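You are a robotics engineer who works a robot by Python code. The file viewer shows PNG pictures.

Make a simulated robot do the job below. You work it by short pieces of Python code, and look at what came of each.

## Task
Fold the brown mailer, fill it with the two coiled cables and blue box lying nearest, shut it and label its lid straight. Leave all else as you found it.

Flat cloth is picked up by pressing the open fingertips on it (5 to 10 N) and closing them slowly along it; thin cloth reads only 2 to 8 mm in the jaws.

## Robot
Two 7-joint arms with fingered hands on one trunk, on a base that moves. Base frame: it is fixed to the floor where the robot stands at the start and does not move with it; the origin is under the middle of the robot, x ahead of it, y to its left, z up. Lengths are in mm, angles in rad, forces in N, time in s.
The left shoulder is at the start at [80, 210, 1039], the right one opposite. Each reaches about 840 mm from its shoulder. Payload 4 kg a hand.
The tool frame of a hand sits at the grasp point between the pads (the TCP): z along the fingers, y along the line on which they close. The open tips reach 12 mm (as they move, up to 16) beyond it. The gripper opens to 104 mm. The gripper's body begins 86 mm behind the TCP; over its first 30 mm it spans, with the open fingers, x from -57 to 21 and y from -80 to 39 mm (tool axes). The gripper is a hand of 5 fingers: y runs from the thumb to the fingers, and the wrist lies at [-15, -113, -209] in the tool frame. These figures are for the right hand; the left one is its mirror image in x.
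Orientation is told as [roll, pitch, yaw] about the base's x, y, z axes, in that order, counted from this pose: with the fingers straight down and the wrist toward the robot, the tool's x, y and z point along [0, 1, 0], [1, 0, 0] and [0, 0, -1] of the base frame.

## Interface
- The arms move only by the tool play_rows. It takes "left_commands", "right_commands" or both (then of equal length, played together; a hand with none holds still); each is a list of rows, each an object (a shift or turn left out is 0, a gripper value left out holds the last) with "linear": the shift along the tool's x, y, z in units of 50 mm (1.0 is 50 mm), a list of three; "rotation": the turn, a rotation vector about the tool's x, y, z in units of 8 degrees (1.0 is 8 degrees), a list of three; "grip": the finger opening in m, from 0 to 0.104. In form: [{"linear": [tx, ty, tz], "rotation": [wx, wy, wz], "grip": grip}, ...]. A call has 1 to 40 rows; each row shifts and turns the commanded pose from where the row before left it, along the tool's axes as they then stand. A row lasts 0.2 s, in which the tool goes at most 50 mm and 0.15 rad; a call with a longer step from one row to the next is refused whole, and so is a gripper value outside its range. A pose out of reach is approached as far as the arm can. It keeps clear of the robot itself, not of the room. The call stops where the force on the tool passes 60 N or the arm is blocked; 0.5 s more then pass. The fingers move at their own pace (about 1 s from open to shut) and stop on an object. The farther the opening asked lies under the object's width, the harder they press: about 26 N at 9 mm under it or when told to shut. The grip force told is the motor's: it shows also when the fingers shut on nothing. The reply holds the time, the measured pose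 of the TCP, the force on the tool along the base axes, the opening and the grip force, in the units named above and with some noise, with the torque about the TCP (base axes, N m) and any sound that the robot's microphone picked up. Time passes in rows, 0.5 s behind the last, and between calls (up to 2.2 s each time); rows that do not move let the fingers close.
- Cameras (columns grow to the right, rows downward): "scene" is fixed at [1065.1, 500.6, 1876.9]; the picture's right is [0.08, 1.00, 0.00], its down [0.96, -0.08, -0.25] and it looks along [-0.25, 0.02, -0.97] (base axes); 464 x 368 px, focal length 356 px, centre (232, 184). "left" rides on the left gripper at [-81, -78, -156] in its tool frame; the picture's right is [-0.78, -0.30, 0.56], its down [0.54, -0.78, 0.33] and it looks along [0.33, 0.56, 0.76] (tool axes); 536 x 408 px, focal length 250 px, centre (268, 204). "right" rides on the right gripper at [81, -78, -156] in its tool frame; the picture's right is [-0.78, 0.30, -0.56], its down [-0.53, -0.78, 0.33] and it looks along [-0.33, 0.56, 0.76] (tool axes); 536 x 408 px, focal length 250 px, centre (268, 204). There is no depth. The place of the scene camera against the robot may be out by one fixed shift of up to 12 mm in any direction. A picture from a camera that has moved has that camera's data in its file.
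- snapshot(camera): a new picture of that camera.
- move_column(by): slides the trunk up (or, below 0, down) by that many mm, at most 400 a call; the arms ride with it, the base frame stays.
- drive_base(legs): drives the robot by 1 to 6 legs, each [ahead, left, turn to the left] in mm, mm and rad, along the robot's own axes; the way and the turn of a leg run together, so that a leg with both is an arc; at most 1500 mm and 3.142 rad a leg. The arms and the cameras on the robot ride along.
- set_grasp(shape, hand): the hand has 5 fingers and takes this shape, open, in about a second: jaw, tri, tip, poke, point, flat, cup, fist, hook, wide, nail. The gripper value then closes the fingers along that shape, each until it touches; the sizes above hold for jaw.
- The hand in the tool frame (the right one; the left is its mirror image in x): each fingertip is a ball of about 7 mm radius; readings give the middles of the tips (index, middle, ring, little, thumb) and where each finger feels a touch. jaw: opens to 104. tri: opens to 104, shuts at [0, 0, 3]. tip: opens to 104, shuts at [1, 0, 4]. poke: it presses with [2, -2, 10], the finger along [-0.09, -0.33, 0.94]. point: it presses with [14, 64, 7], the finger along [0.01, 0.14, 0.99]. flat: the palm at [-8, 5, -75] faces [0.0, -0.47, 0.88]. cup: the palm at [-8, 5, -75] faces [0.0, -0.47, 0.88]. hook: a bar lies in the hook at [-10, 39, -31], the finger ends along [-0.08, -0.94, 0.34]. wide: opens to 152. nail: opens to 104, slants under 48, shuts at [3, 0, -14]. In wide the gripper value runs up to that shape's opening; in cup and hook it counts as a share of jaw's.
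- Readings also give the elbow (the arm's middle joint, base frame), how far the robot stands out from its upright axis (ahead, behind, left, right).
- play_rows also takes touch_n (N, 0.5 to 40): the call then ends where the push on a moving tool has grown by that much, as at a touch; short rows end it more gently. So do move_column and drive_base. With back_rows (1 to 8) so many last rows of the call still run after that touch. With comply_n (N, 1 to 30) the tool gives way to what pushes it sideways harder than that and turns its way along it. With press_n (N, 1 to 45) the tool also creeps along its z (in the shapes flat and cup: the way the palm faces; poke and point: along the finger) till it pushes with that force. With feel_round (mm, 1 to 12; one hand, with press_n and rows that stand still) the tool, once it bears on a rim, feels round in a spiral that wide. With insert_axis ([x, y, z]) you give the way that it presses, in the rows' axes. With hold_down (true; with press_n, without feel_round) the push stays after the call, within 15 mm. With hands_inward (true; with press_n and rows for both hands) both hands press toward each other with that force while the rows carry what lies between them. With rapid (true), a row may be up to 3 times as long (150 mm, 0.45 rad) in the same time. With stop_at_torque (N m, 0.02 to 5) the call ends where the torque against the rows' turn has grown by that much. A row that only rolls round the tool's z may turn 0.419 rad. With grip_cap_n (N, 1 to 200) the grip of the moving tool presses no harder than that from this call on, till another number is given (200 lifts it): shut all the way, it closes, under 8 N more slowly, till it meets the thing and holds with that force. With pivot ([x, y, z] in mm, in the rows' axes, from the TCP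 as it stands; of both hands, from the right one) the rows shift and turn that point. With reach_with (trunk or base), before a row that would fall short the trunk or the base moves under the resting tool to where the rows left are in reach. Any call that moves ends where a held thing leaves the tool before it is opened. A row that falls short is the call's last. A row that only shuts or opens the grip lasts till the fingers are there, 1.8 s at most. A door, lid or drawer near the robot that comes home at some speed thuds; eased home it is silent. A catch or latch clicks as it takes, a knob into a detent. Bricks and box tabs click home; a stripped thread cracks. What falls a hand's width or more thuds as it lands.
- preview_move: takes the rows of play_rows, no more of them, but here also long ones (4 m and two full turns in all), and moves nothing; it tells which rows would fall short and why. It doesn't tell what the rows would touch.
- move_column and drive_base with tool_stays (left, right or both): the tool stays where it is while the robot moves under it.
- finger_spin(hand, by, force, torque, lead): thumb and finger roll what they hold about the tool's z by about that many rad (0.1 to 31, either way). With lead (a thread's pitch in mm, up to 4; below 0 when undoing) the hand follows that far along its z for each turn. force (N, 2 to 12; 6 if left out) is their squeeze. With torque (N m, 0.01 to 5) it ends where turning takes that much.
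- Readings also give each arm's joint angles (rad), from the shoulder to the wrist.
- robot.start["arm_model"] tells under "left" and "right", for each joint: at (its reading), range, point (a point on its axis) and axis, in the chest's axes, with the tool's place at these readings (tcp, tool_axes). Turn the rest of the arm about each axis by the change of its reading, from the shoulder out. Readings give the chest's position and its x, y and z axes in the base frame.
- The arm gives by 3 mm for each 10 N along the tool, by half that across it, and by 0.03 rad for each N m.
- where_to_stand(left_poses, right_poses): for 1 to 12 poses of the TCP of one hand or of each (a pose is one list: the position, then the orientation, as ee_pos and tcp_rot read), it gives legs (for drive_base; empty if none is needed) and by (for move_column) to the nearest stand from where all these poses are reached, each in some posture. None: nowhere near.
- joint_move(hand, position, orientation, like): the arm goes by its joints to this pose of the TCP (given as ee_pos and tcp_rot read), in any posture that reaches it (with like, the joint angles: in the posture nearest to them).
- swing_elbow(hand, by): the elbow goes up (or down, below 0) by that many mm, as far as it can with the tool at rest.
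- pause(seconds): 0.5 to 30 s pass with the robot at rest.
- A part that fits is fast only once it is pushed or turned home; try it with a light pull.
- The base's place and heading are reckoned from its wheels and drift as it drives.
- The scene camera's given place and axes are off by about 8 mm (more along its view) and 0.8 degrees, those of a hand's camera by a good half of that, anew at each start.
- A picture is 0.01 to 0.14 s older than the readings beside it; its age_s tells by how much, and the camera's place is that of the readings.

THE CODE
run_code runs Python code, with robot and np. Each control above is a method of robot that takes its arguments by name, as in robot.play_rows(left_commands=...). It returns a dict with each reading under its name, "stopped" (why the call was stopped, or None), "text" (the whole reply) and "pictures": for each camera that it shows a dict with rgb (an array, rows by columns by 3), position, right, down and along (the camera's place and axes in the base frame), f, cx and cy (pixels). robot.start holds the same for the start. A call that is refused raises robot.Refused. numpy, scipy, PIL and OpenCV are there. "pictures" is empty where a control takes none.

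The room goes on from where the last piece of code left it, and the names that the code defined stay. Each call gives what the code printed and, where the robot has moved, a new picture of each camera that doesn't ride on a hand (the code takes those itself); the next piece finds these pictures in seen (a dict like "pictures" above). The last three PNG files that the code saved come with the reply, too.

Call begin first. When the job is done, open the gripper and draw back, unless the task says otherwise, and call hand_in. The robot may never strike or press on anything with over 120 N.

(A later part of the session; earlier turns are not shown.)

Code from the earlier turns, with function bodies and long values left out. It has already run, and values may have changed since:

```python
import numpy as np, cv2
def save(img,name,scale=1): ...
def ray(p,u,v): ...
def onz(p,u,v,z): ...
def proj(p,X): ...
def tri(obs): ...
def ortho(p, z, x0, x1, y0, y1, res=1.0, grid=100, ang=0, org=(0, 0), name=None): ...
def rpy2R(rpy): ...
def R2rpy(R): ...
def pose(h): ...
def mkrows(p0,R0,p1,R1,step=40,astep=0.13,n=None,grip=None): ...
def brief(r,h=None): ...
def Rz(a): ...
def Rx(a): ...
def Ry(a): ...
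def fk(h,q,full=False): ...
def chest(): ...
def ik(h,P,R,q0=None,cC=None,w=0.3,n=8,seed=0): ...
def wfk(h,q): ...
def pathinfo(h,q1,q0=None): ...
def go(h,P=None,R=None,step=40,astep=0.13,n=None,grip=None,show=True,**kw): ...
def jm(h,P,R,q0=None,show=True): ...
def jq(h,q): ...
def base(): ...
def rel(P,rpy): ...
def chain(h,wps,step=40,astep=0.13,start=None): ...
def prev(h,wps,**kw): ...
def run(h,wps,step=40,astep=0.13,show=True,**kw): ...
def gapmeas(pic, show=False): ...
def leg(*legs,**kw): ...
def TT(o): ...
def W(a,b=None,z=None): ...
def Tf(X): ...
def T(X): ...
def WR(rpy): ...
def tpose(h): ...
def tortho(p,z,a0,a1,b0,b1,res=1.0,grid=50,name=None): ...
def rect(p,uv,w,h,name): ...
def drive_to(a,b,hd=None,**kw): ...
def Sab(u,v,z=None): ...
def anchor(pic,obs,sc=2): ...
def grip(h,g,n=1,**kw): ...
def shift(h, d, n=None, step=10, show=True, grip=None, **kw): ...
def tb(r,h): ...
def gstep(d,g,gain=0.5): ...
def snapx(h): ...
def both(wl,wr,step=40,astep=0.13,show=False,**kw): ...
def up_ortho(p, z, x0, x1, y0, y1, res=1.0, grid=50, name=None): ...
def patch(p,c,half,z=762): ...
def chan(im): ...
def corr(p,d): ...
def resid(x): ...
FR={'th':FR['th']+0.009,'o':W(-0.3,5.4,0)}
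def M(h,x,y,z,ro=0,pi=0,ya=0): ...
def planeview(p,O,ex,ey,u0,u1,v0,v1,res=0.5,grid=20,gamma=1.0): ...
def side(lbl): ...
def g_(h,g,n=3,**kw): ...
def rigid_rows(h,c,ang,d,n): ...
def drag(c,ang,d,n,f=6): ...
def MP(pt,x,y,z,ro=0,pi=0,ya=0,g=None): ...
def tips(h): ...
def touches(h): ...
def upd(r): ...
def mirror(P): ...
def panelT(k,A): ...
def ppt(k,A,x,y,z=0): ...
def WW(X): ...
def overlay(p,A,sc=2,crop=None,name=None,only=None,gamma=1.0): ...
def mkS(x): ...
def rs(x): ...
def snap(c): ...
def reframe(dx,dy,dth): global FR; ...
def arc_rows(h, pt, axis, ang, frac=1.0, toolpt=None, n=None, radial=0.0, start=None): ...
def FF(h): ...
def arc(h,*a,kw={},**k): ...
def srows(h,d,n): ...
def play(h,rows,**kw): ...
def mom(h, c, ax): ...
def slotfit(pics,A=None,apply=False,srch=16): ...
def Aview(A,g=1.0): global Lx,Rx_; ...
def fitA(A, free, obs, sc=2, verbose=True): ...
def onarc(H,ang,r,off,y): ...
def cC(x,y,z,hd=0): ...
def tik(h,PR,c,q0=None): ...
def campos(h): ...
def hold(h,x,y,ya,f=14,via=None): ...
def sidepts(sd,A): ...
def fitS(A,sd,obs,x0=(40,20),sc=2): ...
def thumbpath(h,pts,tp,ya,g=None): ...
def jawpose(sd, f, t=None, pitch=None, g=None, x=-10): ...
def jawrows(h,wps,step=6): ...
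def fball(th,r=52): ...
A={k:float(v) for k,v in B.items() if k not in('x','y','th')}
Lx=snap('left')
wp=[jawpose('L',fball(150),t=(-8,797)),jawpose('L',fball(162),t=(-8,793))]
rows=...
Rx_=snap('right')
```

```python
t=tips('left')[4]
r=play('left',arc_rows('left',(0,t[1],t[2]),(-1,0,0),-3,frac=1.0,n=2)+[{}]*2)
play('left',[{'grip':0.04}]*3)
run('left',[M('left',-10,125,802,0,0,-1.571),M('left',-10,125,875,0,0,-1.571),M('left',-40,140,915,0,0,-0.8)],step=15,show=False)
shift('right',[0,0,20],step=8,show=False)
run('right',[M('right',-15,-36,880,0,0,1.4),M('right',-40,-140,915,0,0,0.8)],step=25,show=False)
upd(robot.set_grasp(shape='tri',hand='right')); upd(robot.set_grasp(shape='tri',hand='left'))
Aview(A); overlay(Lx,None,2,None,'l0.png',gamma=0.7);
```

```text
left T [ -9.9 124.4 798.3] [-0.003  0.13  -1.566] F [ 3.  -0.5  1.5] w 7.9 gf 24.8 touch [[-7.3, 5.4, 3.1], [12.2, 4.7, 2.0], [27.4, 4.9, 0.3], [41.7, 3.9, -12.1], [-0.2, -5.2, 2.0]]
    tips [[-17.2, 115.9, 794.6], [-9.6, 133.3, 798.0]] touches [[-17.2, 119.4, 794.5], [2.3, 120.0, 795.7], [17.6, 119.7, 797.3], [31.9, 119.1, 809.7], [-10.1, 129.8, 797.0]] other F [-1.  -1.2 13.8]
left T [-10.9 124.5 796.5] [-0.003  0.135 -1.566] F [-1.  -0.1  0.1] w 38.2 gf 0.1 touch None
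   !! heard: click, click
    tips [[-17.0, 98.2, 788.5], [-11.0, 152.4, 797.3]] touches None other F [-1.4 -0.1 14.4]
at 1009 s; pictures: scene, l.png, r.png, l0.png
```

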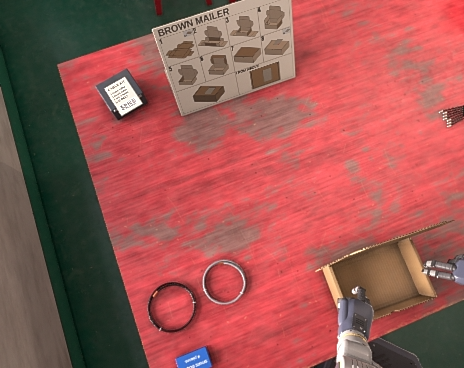

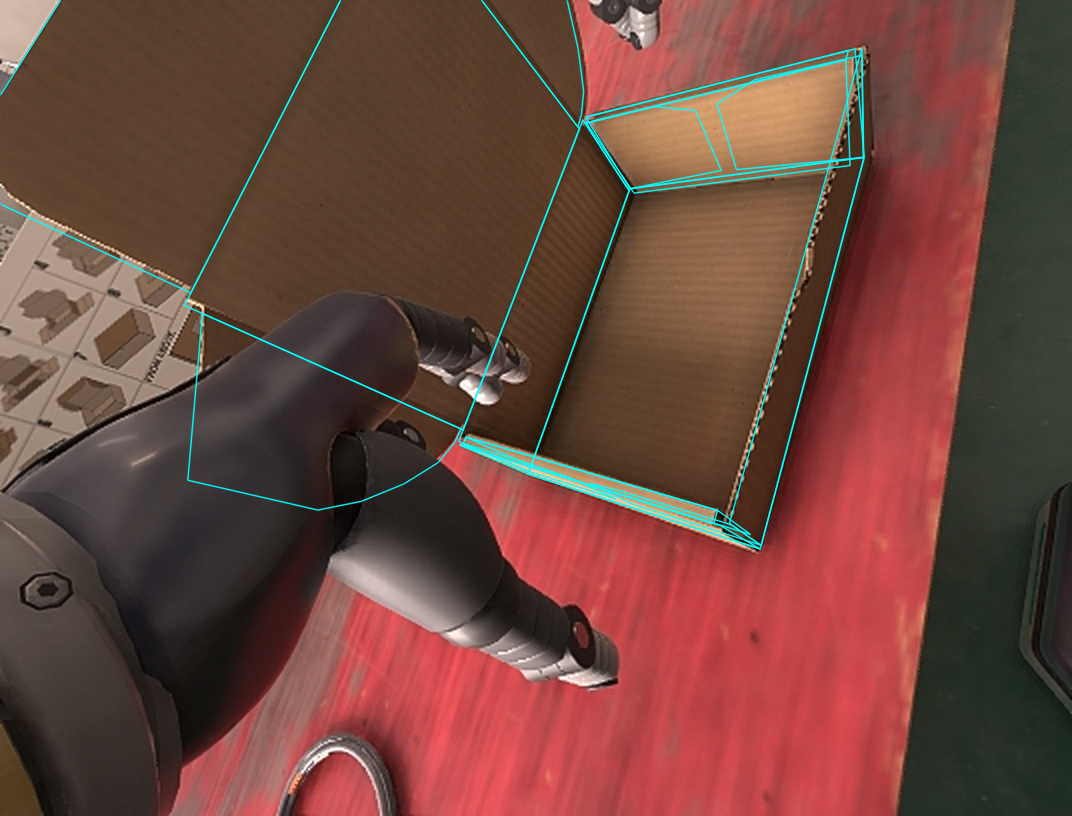

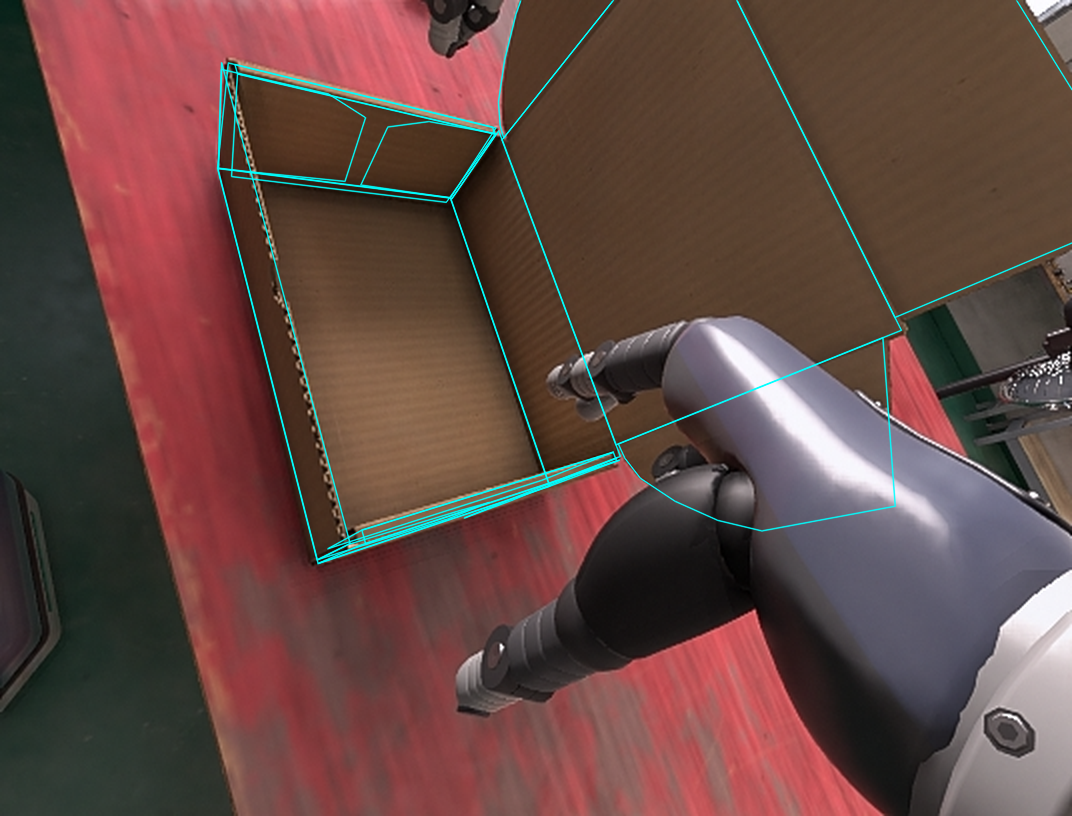

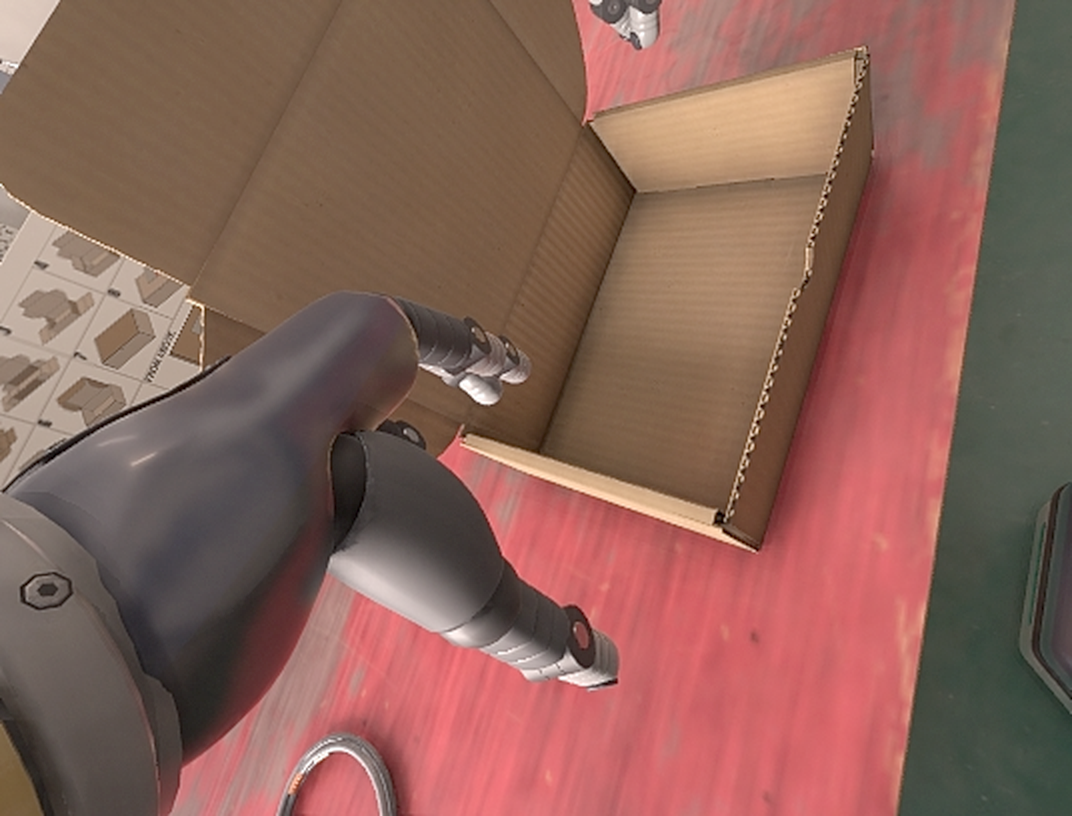

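```python
reframe(-1.5,0,-0.008)
upd(robot.set_grasp(shape='fist',hand='right'))
hold('right',8,-42,0.7,15,via=[M('right',0,-60,900,0,0,0.7)])
FB=lambda g:[0,g/2+7,4]
g_('left',0.08)
wp=[MP(FB(80),20,240,920,-0.8,0,-0.3),MP(FB(80),108,235,892,-1.35,0,0),MP(FB(80),108,167,889,-1.35,0,0)]
if prev('left',wp):
    run('left',wp[:2],step=25); run('left',wp[2:],step=10,touch_n=2.5)
print(np.round(tips('left'),1)); Aview(A)
```

```text
7 every row is in reach
right T [  8.9 -39.7 747.9] [ 0.003 -0.021  0.711] F [-4.8 -3.1 14.9] w 96.1 gf 0.0 touch [None, None, None, None, [15.9, 18.5, -14.8]]
    tips [[-0.4, -38.9, 806.2], [9.9, -13.1, 770.5]] touches [None, None, None, None, [12.3, -15.8, 763.1]] other F [-0.1  1.3 -0.6]
15 every row is in reach
left pos [1059.2, 776.7, 892.0] rot [-1.352, 0.001, -2.704] F [-0.7, 0.0, 0.1] w 81.1 gf 0.1
right_touch [None, None, None, None, [16.2, 16.2, -12.3]]
   q [0.709, 0.658, -0.379, 1.002, 1.606, -1.342, -0.037] elbow [-326.5  329.5  887.7]
left pos [1033.0, 838.1, 890.5] rot [-1.348, 0.003, -2.704] F [-0.8, 0.5, -0.2] w 81.1 gf 0.0
right_touch [None, None, None, None, [16.0, 16.0, -11.5]]
   q [0.621, 0.548, -0.403, 1.168, 1.548, -1.216, 0.049] elbow [-340.   301.   871.4]
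[[106.3 166.2 898.2]
 [106.7 170.8 880.8]
 [ 51.7 230.7 878.4]
 [ 51.7 240.2 868.1]
 [ 12.5 168.8 890. ]]
at 1027 s; pictures: scene, l.png, r.png
```

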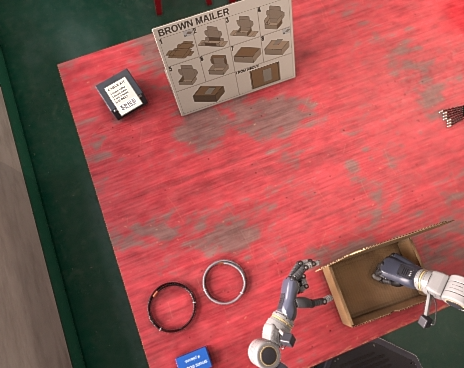

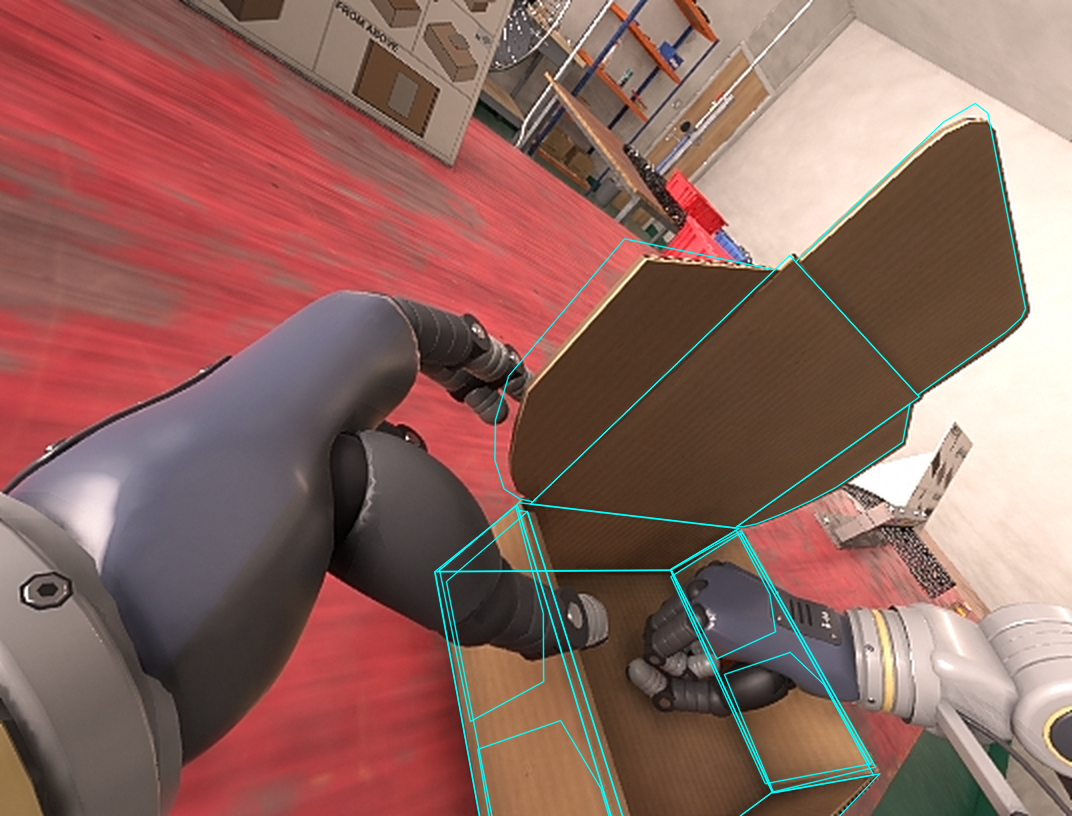

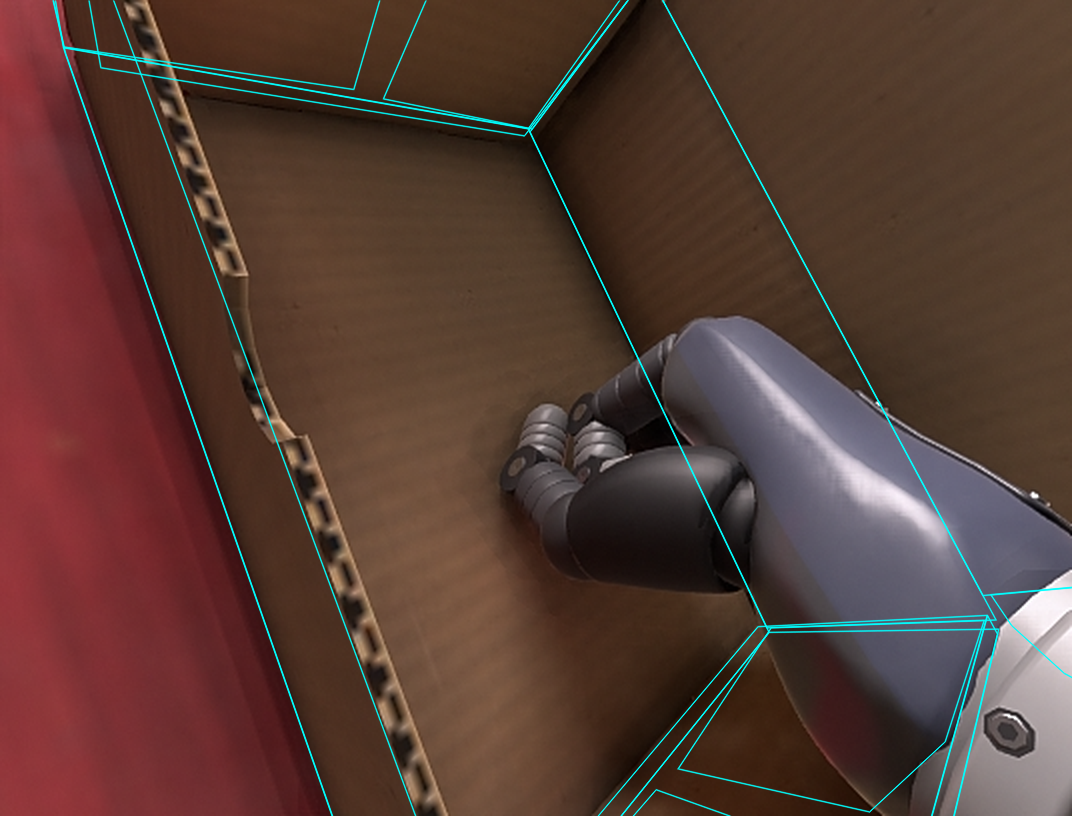

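```python
A['dustL']=10
wp=[MP(FB(80),96,164,888,-1.35,0,0),MP(FB(80),75,162,887,-1.35,0,0),MP(FB(80),55,155,886,-1.35,0,0),MP(FB(80),42,143,885,-1.35,0,0)]
r=play('left',chain('left',wp,5,0.1)+[{}]*2)
A.update(lid=8,dustL=62); Aview(A)
```

```text
left T [ -2.4 147.3 885.1] [-1.353 -0.005  0.005] F [ 2.3  2.6 -0.7] w 79.7 gf 0.0 touch [[-8.8, 44.3, 8.3], None, None, None, None]
    tips [[43.8, 141.3, 893.9], [-50.3, 143.6, 884.0]] touches [[41.9, 137.6, 892.1], None, None, None, None] other F [-1.   0.6 15.6]
at 1031 s; pictures: scene, l.png, r.png
```

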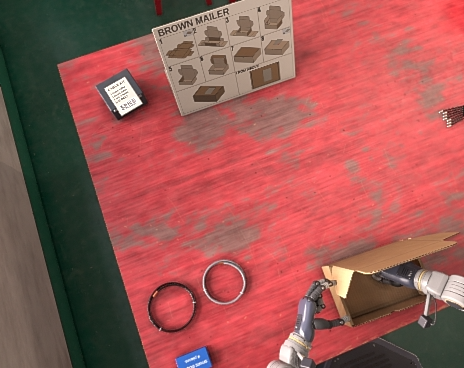

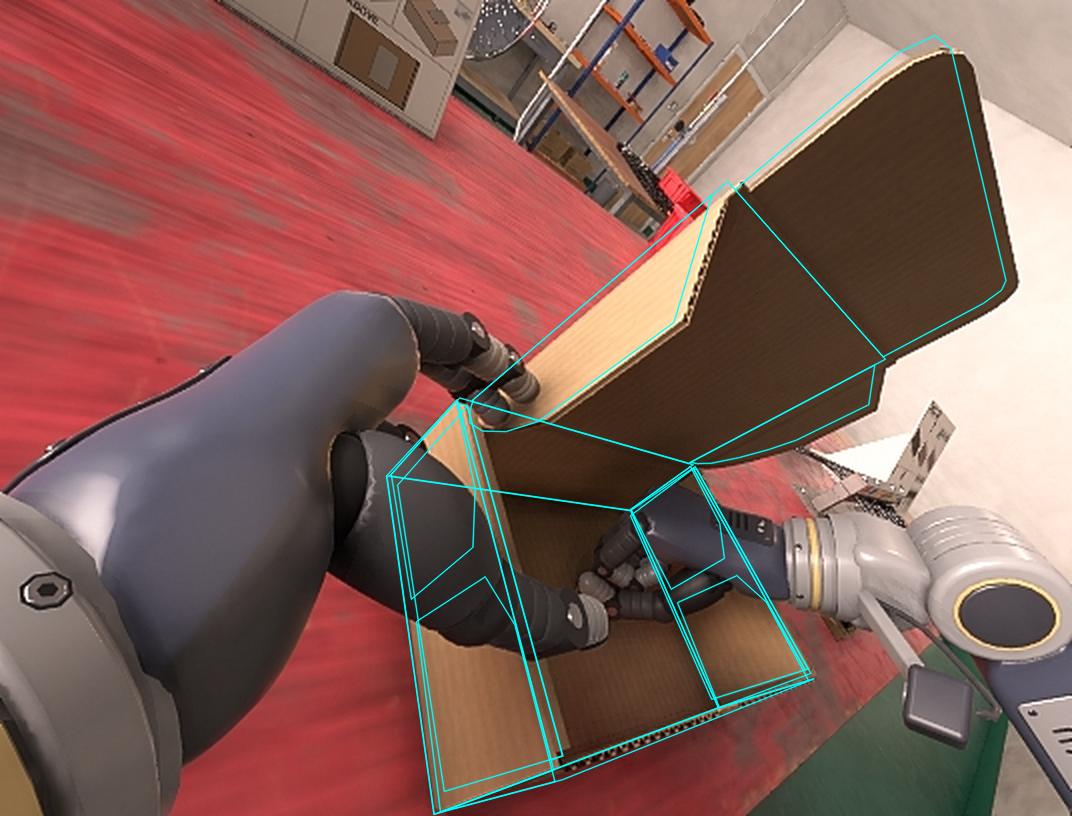

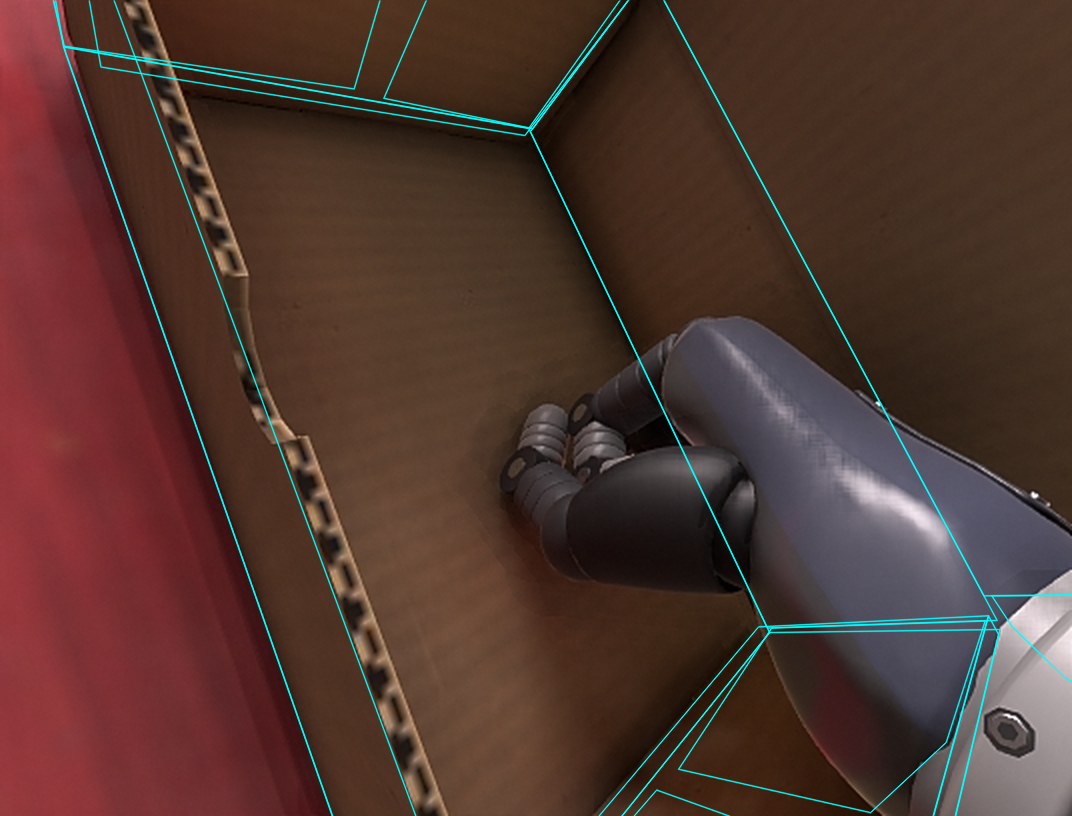

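```python
wp=[MP(FB(80),35,130,888,-1.35,0,0),MP(FB(80),35,114,890,-1.35,0,0),MP(FB(80),41,102,890,-1.35,0,0)]
r=play('left',chain('left',wp,4,0.1)+[{}]*2)
A.update(lid=0,dustL=122); Aview(A)
```

```text
left T [ -7.3 107.  891.9] [-1.347  0.     0.002] F [-1.6  3.4  1.1] w 81.8 gf 0.1 touch [[-13.4, 51.3, 10.8], None, None, None, None]
    tips [[39.0, 100.7, 900.4], [-55.2, 103.4, 891.0]] touches [[44.0, 93.6, 902.6], None, None, None, None] other F [-1.9  0.8 15.5]
at 1035 s; pictures: scene, l.png, r.png
```

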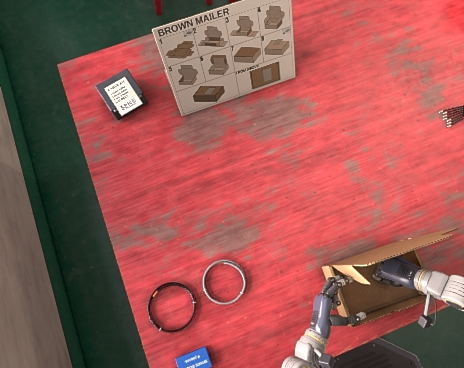

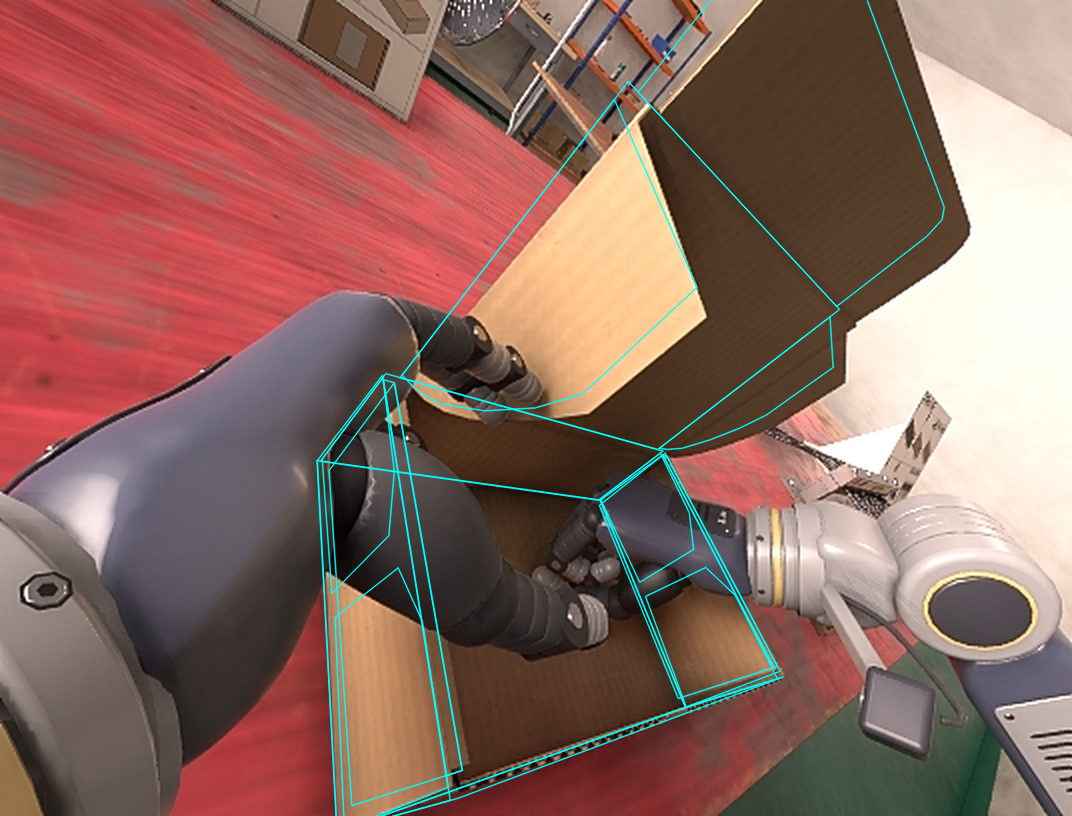

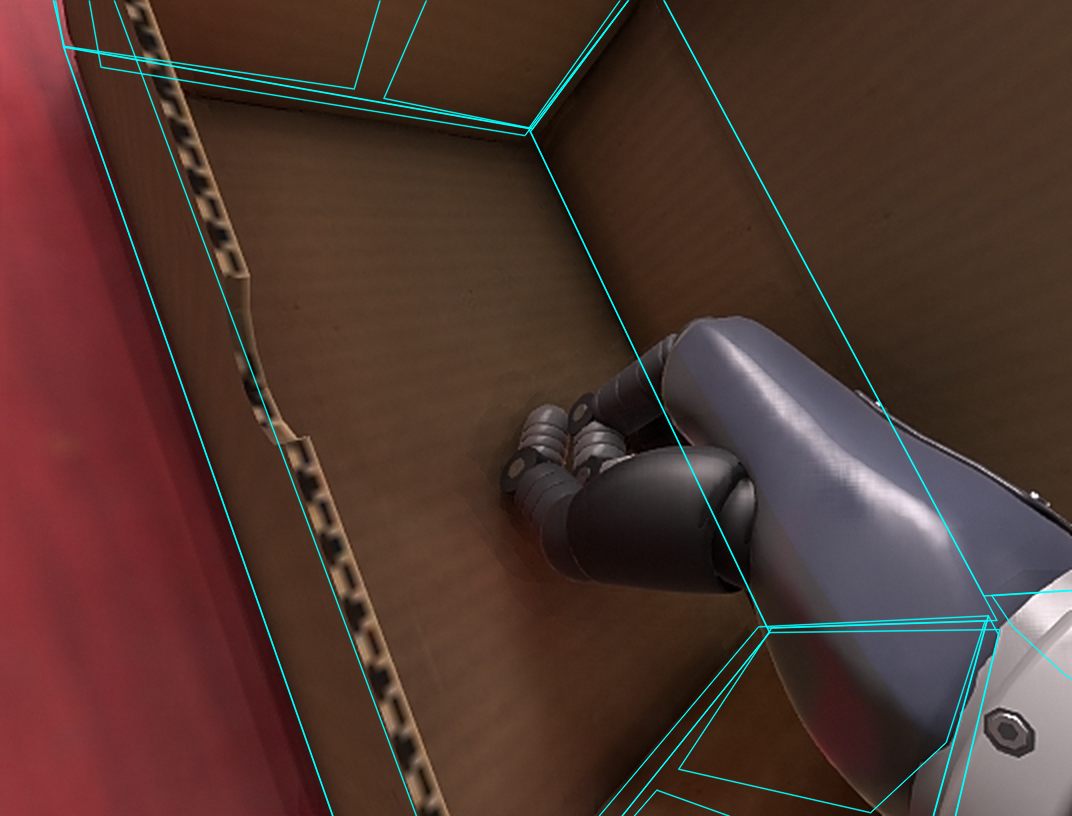

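```python
obs=[(Lx,'dustL',(296,188),(706,316)),(Lx,'lid',(326,118),(648,104)),(Lx,'lid',(326,-118),(856,324)),(Lx,'dustR',(296,-188),(844,382))]
B=fitA(A,['lid','dustL','dustR'],obs)
wp=[MP(FB(80),36,116,890,-1.35,0,0),MP(FB(80),38,135,890,-1.35,0,0),MP(FB(80),45,160,890,-1.35,0,0)]
r=play('left',chain('left',wp,8,0.1)+[{}]*2)
A=dict(B,dustL=86); Aview(A)
```

```text
{'lid': 5.8, 'dustL': 134.8, 'dustR': 1.4} res [ 0.   0.  -0.6 -0.5 -0.5  1.5  0.2 -0.1]
left T [-3.000e-01  1.611e+02  8.881e+02] [-1.344e+00  1.000e-03 -6.000e-03] F [0.7 0.6 0. ] w 80.1 gf 0.0 touch None
    tips [[46.5, 156.1, 895.1], [-48.2, 157.9, 887.2]] touches None other F [-1.1  0.3 13.6]
at 1037 s; pictures: scene, l.png, r.png
```

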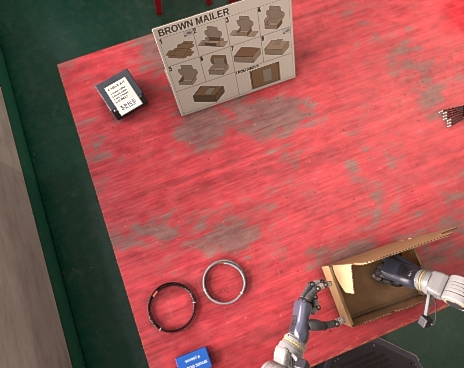

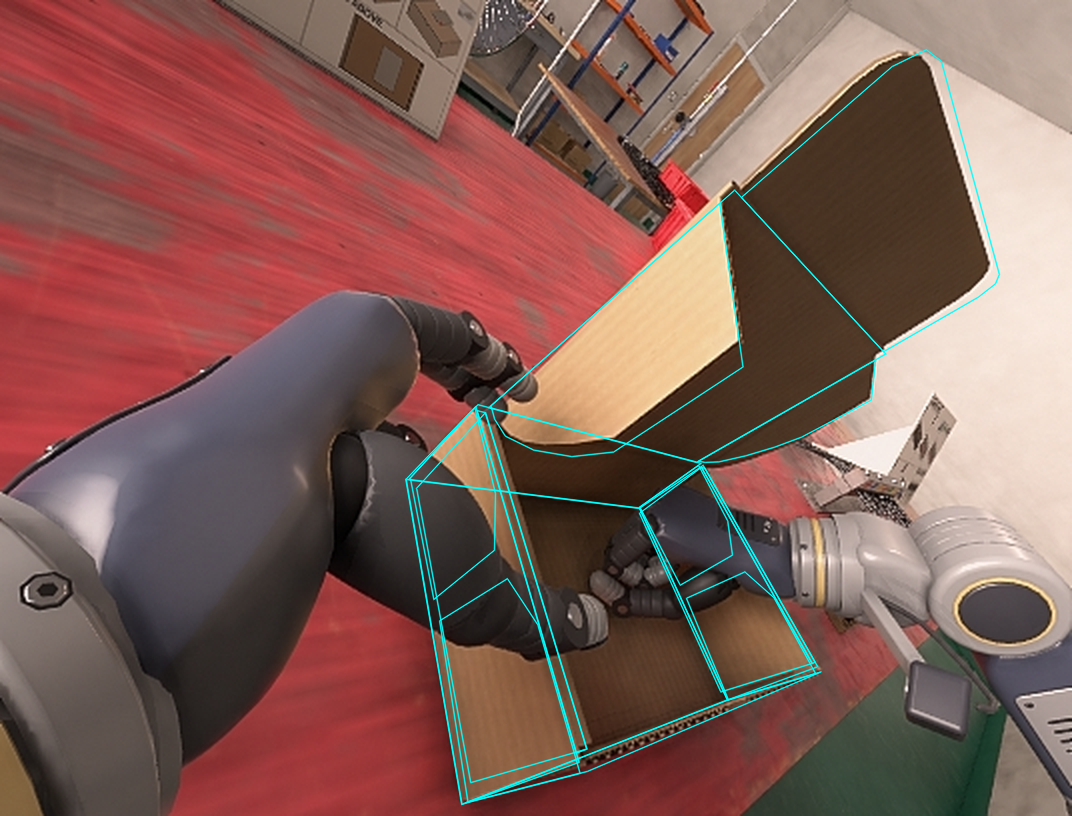

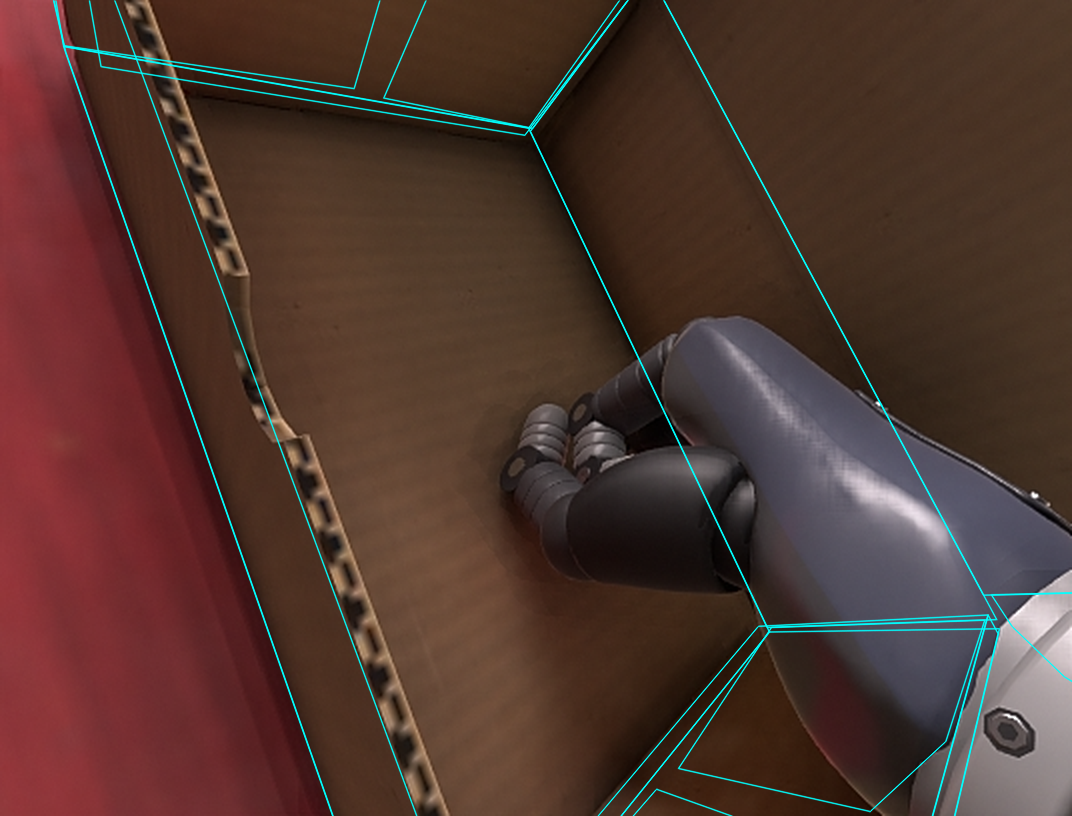

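```python
obs=[(Lx,'dustL',(296,188),(738,342)),(Lx,'lid',(326,118),(735,183)),(Lx,'lid',(326,-118),(884,353))]
A=fitA(A,['lid','dustL'],obs)
run('left',[MP(FB(80),20,220,920,-0.9,0,-0.2),M('left',-70,170,920,-0.2,0,-0.4)],step=25,show=False)
shift('right',[0,0,20],step=8,show=False)
run('right',[M('right',-5,-45,885,0,0,0.7),M('right',-50,-170,915,0.3,0,0.4)],step=25,show=False)
upd(robot.set_grasp(shape='tri',hand='right')); g_('right',0.08)
upd(robot.set_grasp(shape='fist',hand='left'))
Aview(A)
```

```text
{'lid': 4.1, 'dustL': 80.7} res [-2.2  2.9 -3.  -0.1 -1.3 -2.1]
at 1047 s; pictures: scene, l.png, r.png
```

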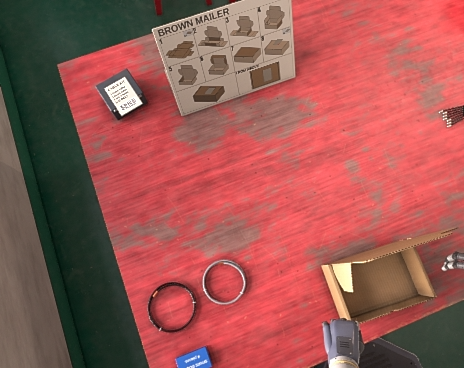

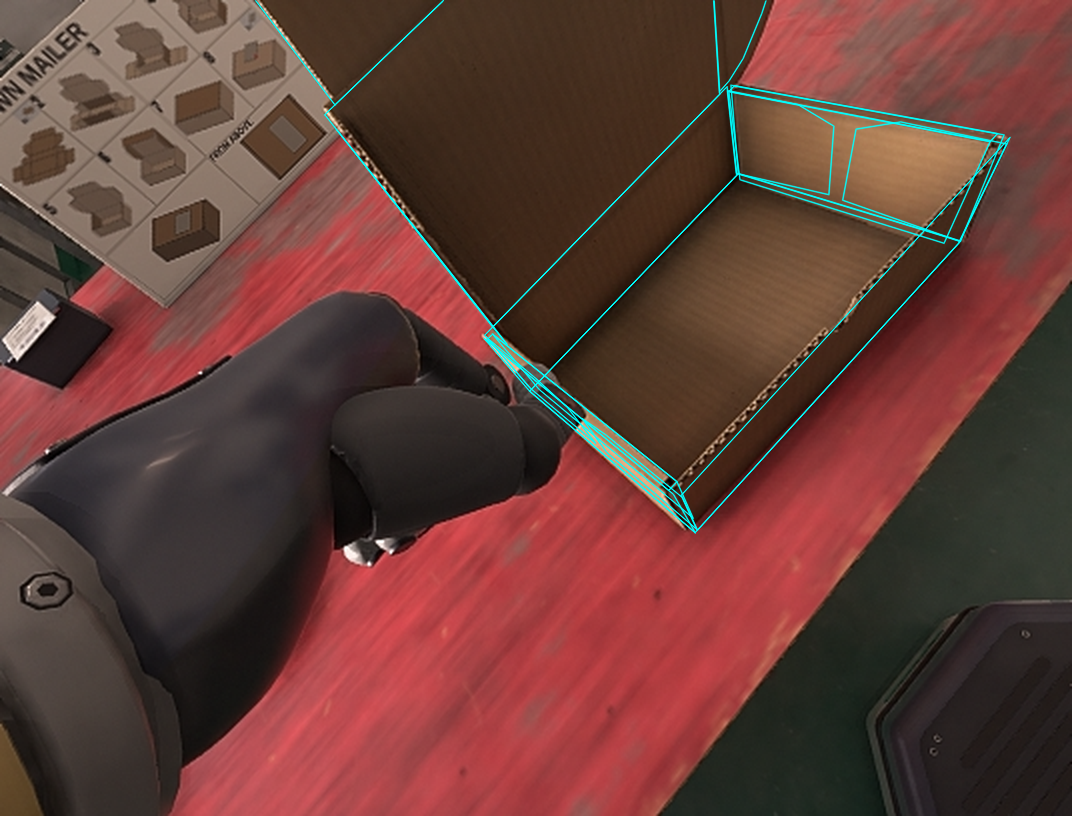

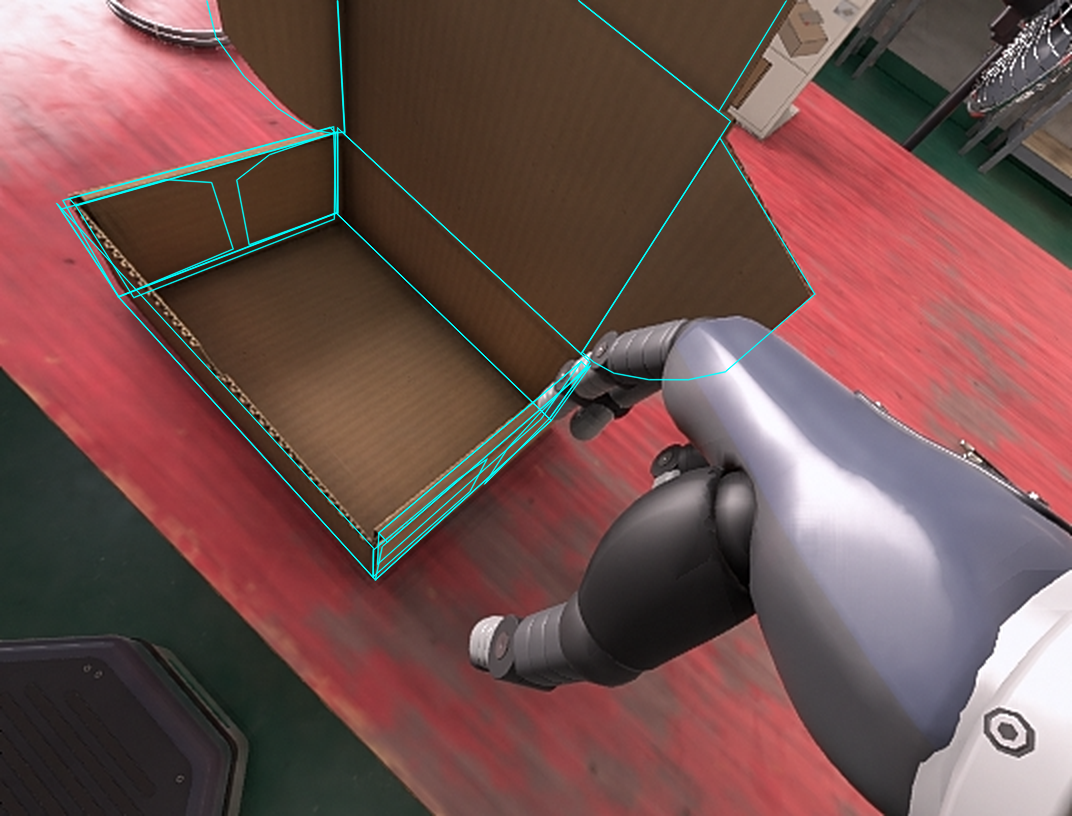

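```python
print(campos('left')); overlay(Lx,None,5,(150,290,40,190),'l0.png',gamma=0.6)
hold('left',6,22,-0.6,15,via=[M('left',-50,60,915,0,0,-0.5),M('left',-5,22,900,0,0,-0.6)])
wp=[MP(FB(80),20,-240,920,0.8,0,0.3),MP(FB(80),106,-235,892,1.35,0,0),MP(FB(80),106,-164,889,1.35,0,0)]
if prev('right',wp):
    run('right',wp[:2],step=25); run('right',wp[2:],step=10,touch_n=2.5)
print(np.round(tips('right'),1)); Aview(A)
```

```text
[-162.3  157.4 1089.9]
9 every row is in reach
left T [  5.8  21.  747.4] [-0.01  -0.019 -0.598] F [-2.7  0.8 15.6] w 0.0 gf 0.1 touch [None, None, None, None, [-16.4, 18.7, -13.3]]
    tips [[-2.3, 19.9, 804.5], [11.2, -6.5, 770.0]] touches [None, None, None, None, [11.8, -2.9, 761.2]] other F [-0.6  0.6  0.9]
11 every row is in reach
right pos [858.8, 1210.7, 892.9] rot [1.348, 0.008, -2.706] F [-0.3, 0.3, -0.2] w 78.0 gf 0.0
left_touch [None, None, None, None, [-15.9, 15.9, -12.8]]
   q [0.84, 0.639, -0.478, 1.059, 1.646, -1.332, -0.016] elbow [-330.  -332.8  885.5]
right pos [888.0, 1145.6, 889.0] rot [1.354, -0.007, -2.706] F [-0.1, -0.3, 0.0] w 78.0 gf 0.2
left_touch [None, None, None, None, [-15.7, 16.1, -13.1]]
   q [0.749, 0.522, -0.501, 1.218, 1.585, -1.194, 0.052] elbow [-344.9 -304.2  868.3]
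[[ 107.5 -161.8  897. ]
 [ 108.1 -167.   879.7]
 [  52.9 -227.5  876.5]
 [  52.5 -235.7  865.9]
 [  13.6 -164.5  888.4]]
at 1061 s; pictures: scene, l0.png, l.png, r.png
```

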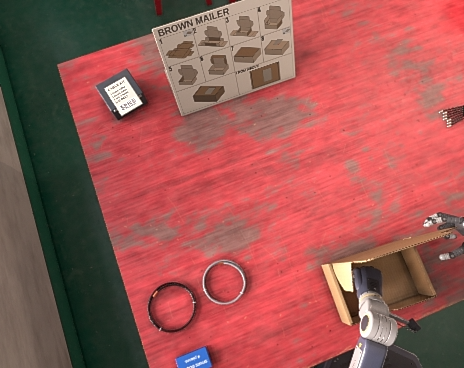

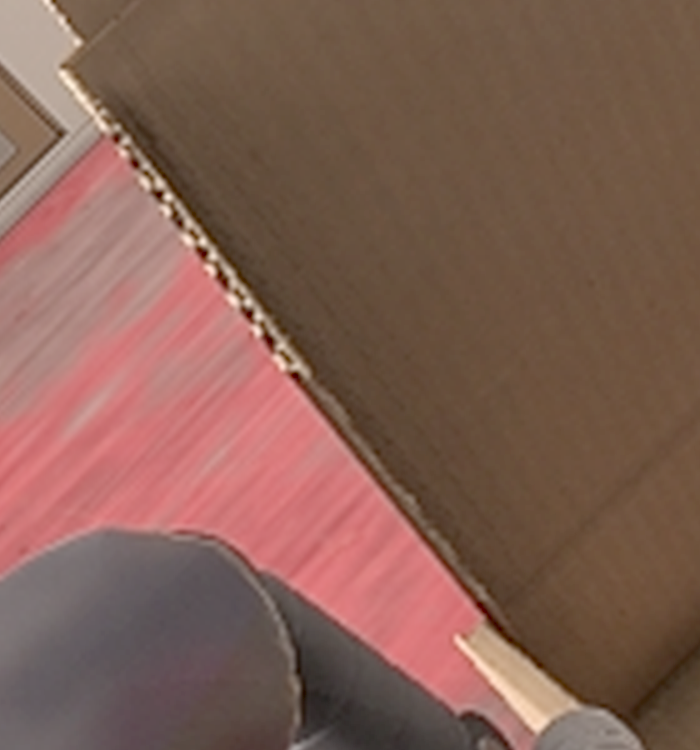

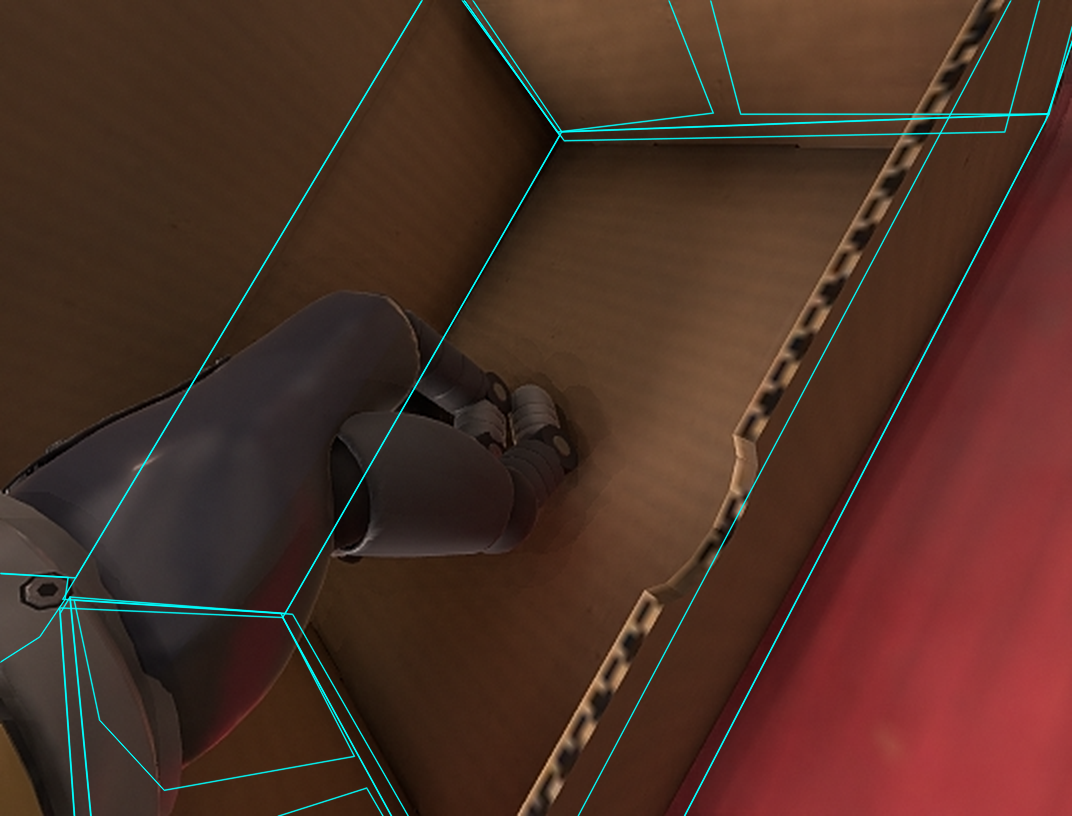

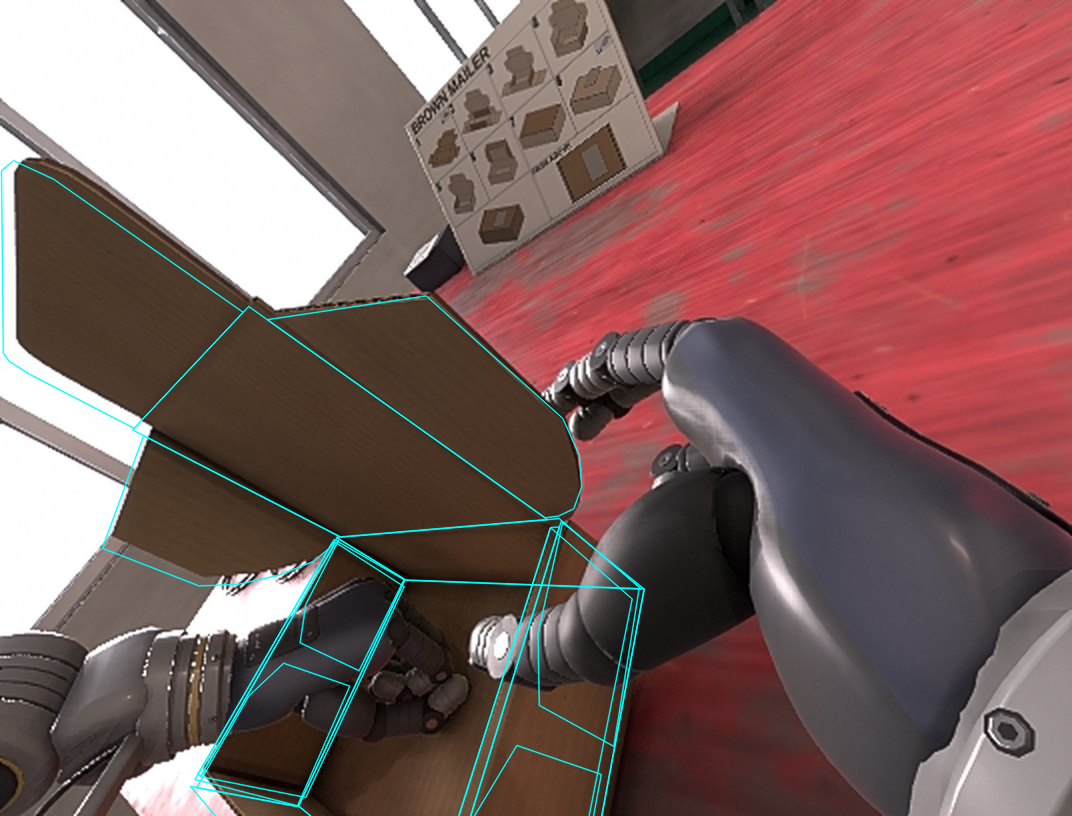

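```python
reframe(1,0,0); A.update(front=89,dustL=81,lid=2)
wp=[MP(FB(80),96,-164,888,1.35,0,0),MP(FB(80),75,-162,887,1.35,0,0),MP(FB(80),55,-155,886,1.35,0,0),MP(FB(80),42,-143,885,1.35,0,0)]
r=play('right',chain('right',wp,5,0.1)+[{}]*2)
Rx_=snap('right'); overlay(Rx_,dict(A,lid=10,dustR=62),2,None,'r0.png')
if touches('right'):
    wp=[MP(FB(80),35,-130,888,1.35,0,0),MP(FB(80),35,-114,890,1.35,0,0),MP(FB(80),42,-99,890,1.35,0,0)]
    r=play('right',chain('right',wp,4,0.1)+[{}]*2)
    Rx_=snap('right'); overlay(Rx_,dict(A,lid=6,dustR=127),2,None,'r1.png')
    wp=[MP(FB(80),36,-116,890,1.35,0,0),MP(FB(80),38,-135,890,1.35,0,0),MP(FB(80),45,-160,890,1.35,0,0)]
    r=play('right',chain('right',wp,8,0.1)+[{}]*2)
    run('right',[MP(FB(80),20,-220,920,0.9,0,0.2),M('right',-70,-190,930,0.0,0,0.1)],step=25,show=False)
A.update(dustR=86,lid=5); Rx_=snap('right'); overlay(Rx_,A,2,None,'r.png',gamma=0.7); print(campos('right'))
```

```text
right T [  -5.9 -147.1  888.2] [ 1.344  0.003 -0.003] F [ 1.8 -2.8 -1.2] w 77.0 gf 0.0 touch [[9.3, 44.6, 9.0], [-3.5, 45.8, 11.3], None, None, None]
    tips [[41.1, -141.0, 895.6], [-54.1, -144.0, 887.7]] touches [[38.8, -136.4, 895.1], [40.0, -137.0, 882.1], None, None, None] other F [-2.3  1.  15.6]
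right T [  -6.5 -103.4  892.2] [ 1.356 -0.006  0.003] F [-1.4 -2.7  1.2] w 78.0 gf 0.1 touch [[13.4, 50.3, 10.7], None, None, None, None]
    tips [[40.3, -97.1, 900.1], [-54.8, -100.6, 891.3]] touches [[43.7, -89.9, 903.3], None, None, None, None] other F [-3.6  2.  13.9]
right T [  -1.7 -163.2  888.7] [1.35  0.008 0.004] F [-0.2  0.5  0.8] w 78.9 gf 0.0 touch None
    tips [[45.9, -156.7, 896.1], [-50.0, -160.4, 888.4]] touches None other F [-3.6  0.1 14.6]
[-155.6 -116.5 1084.8]
at 1075 s; pictures: scene, r0.png, r1.png, r.png
```

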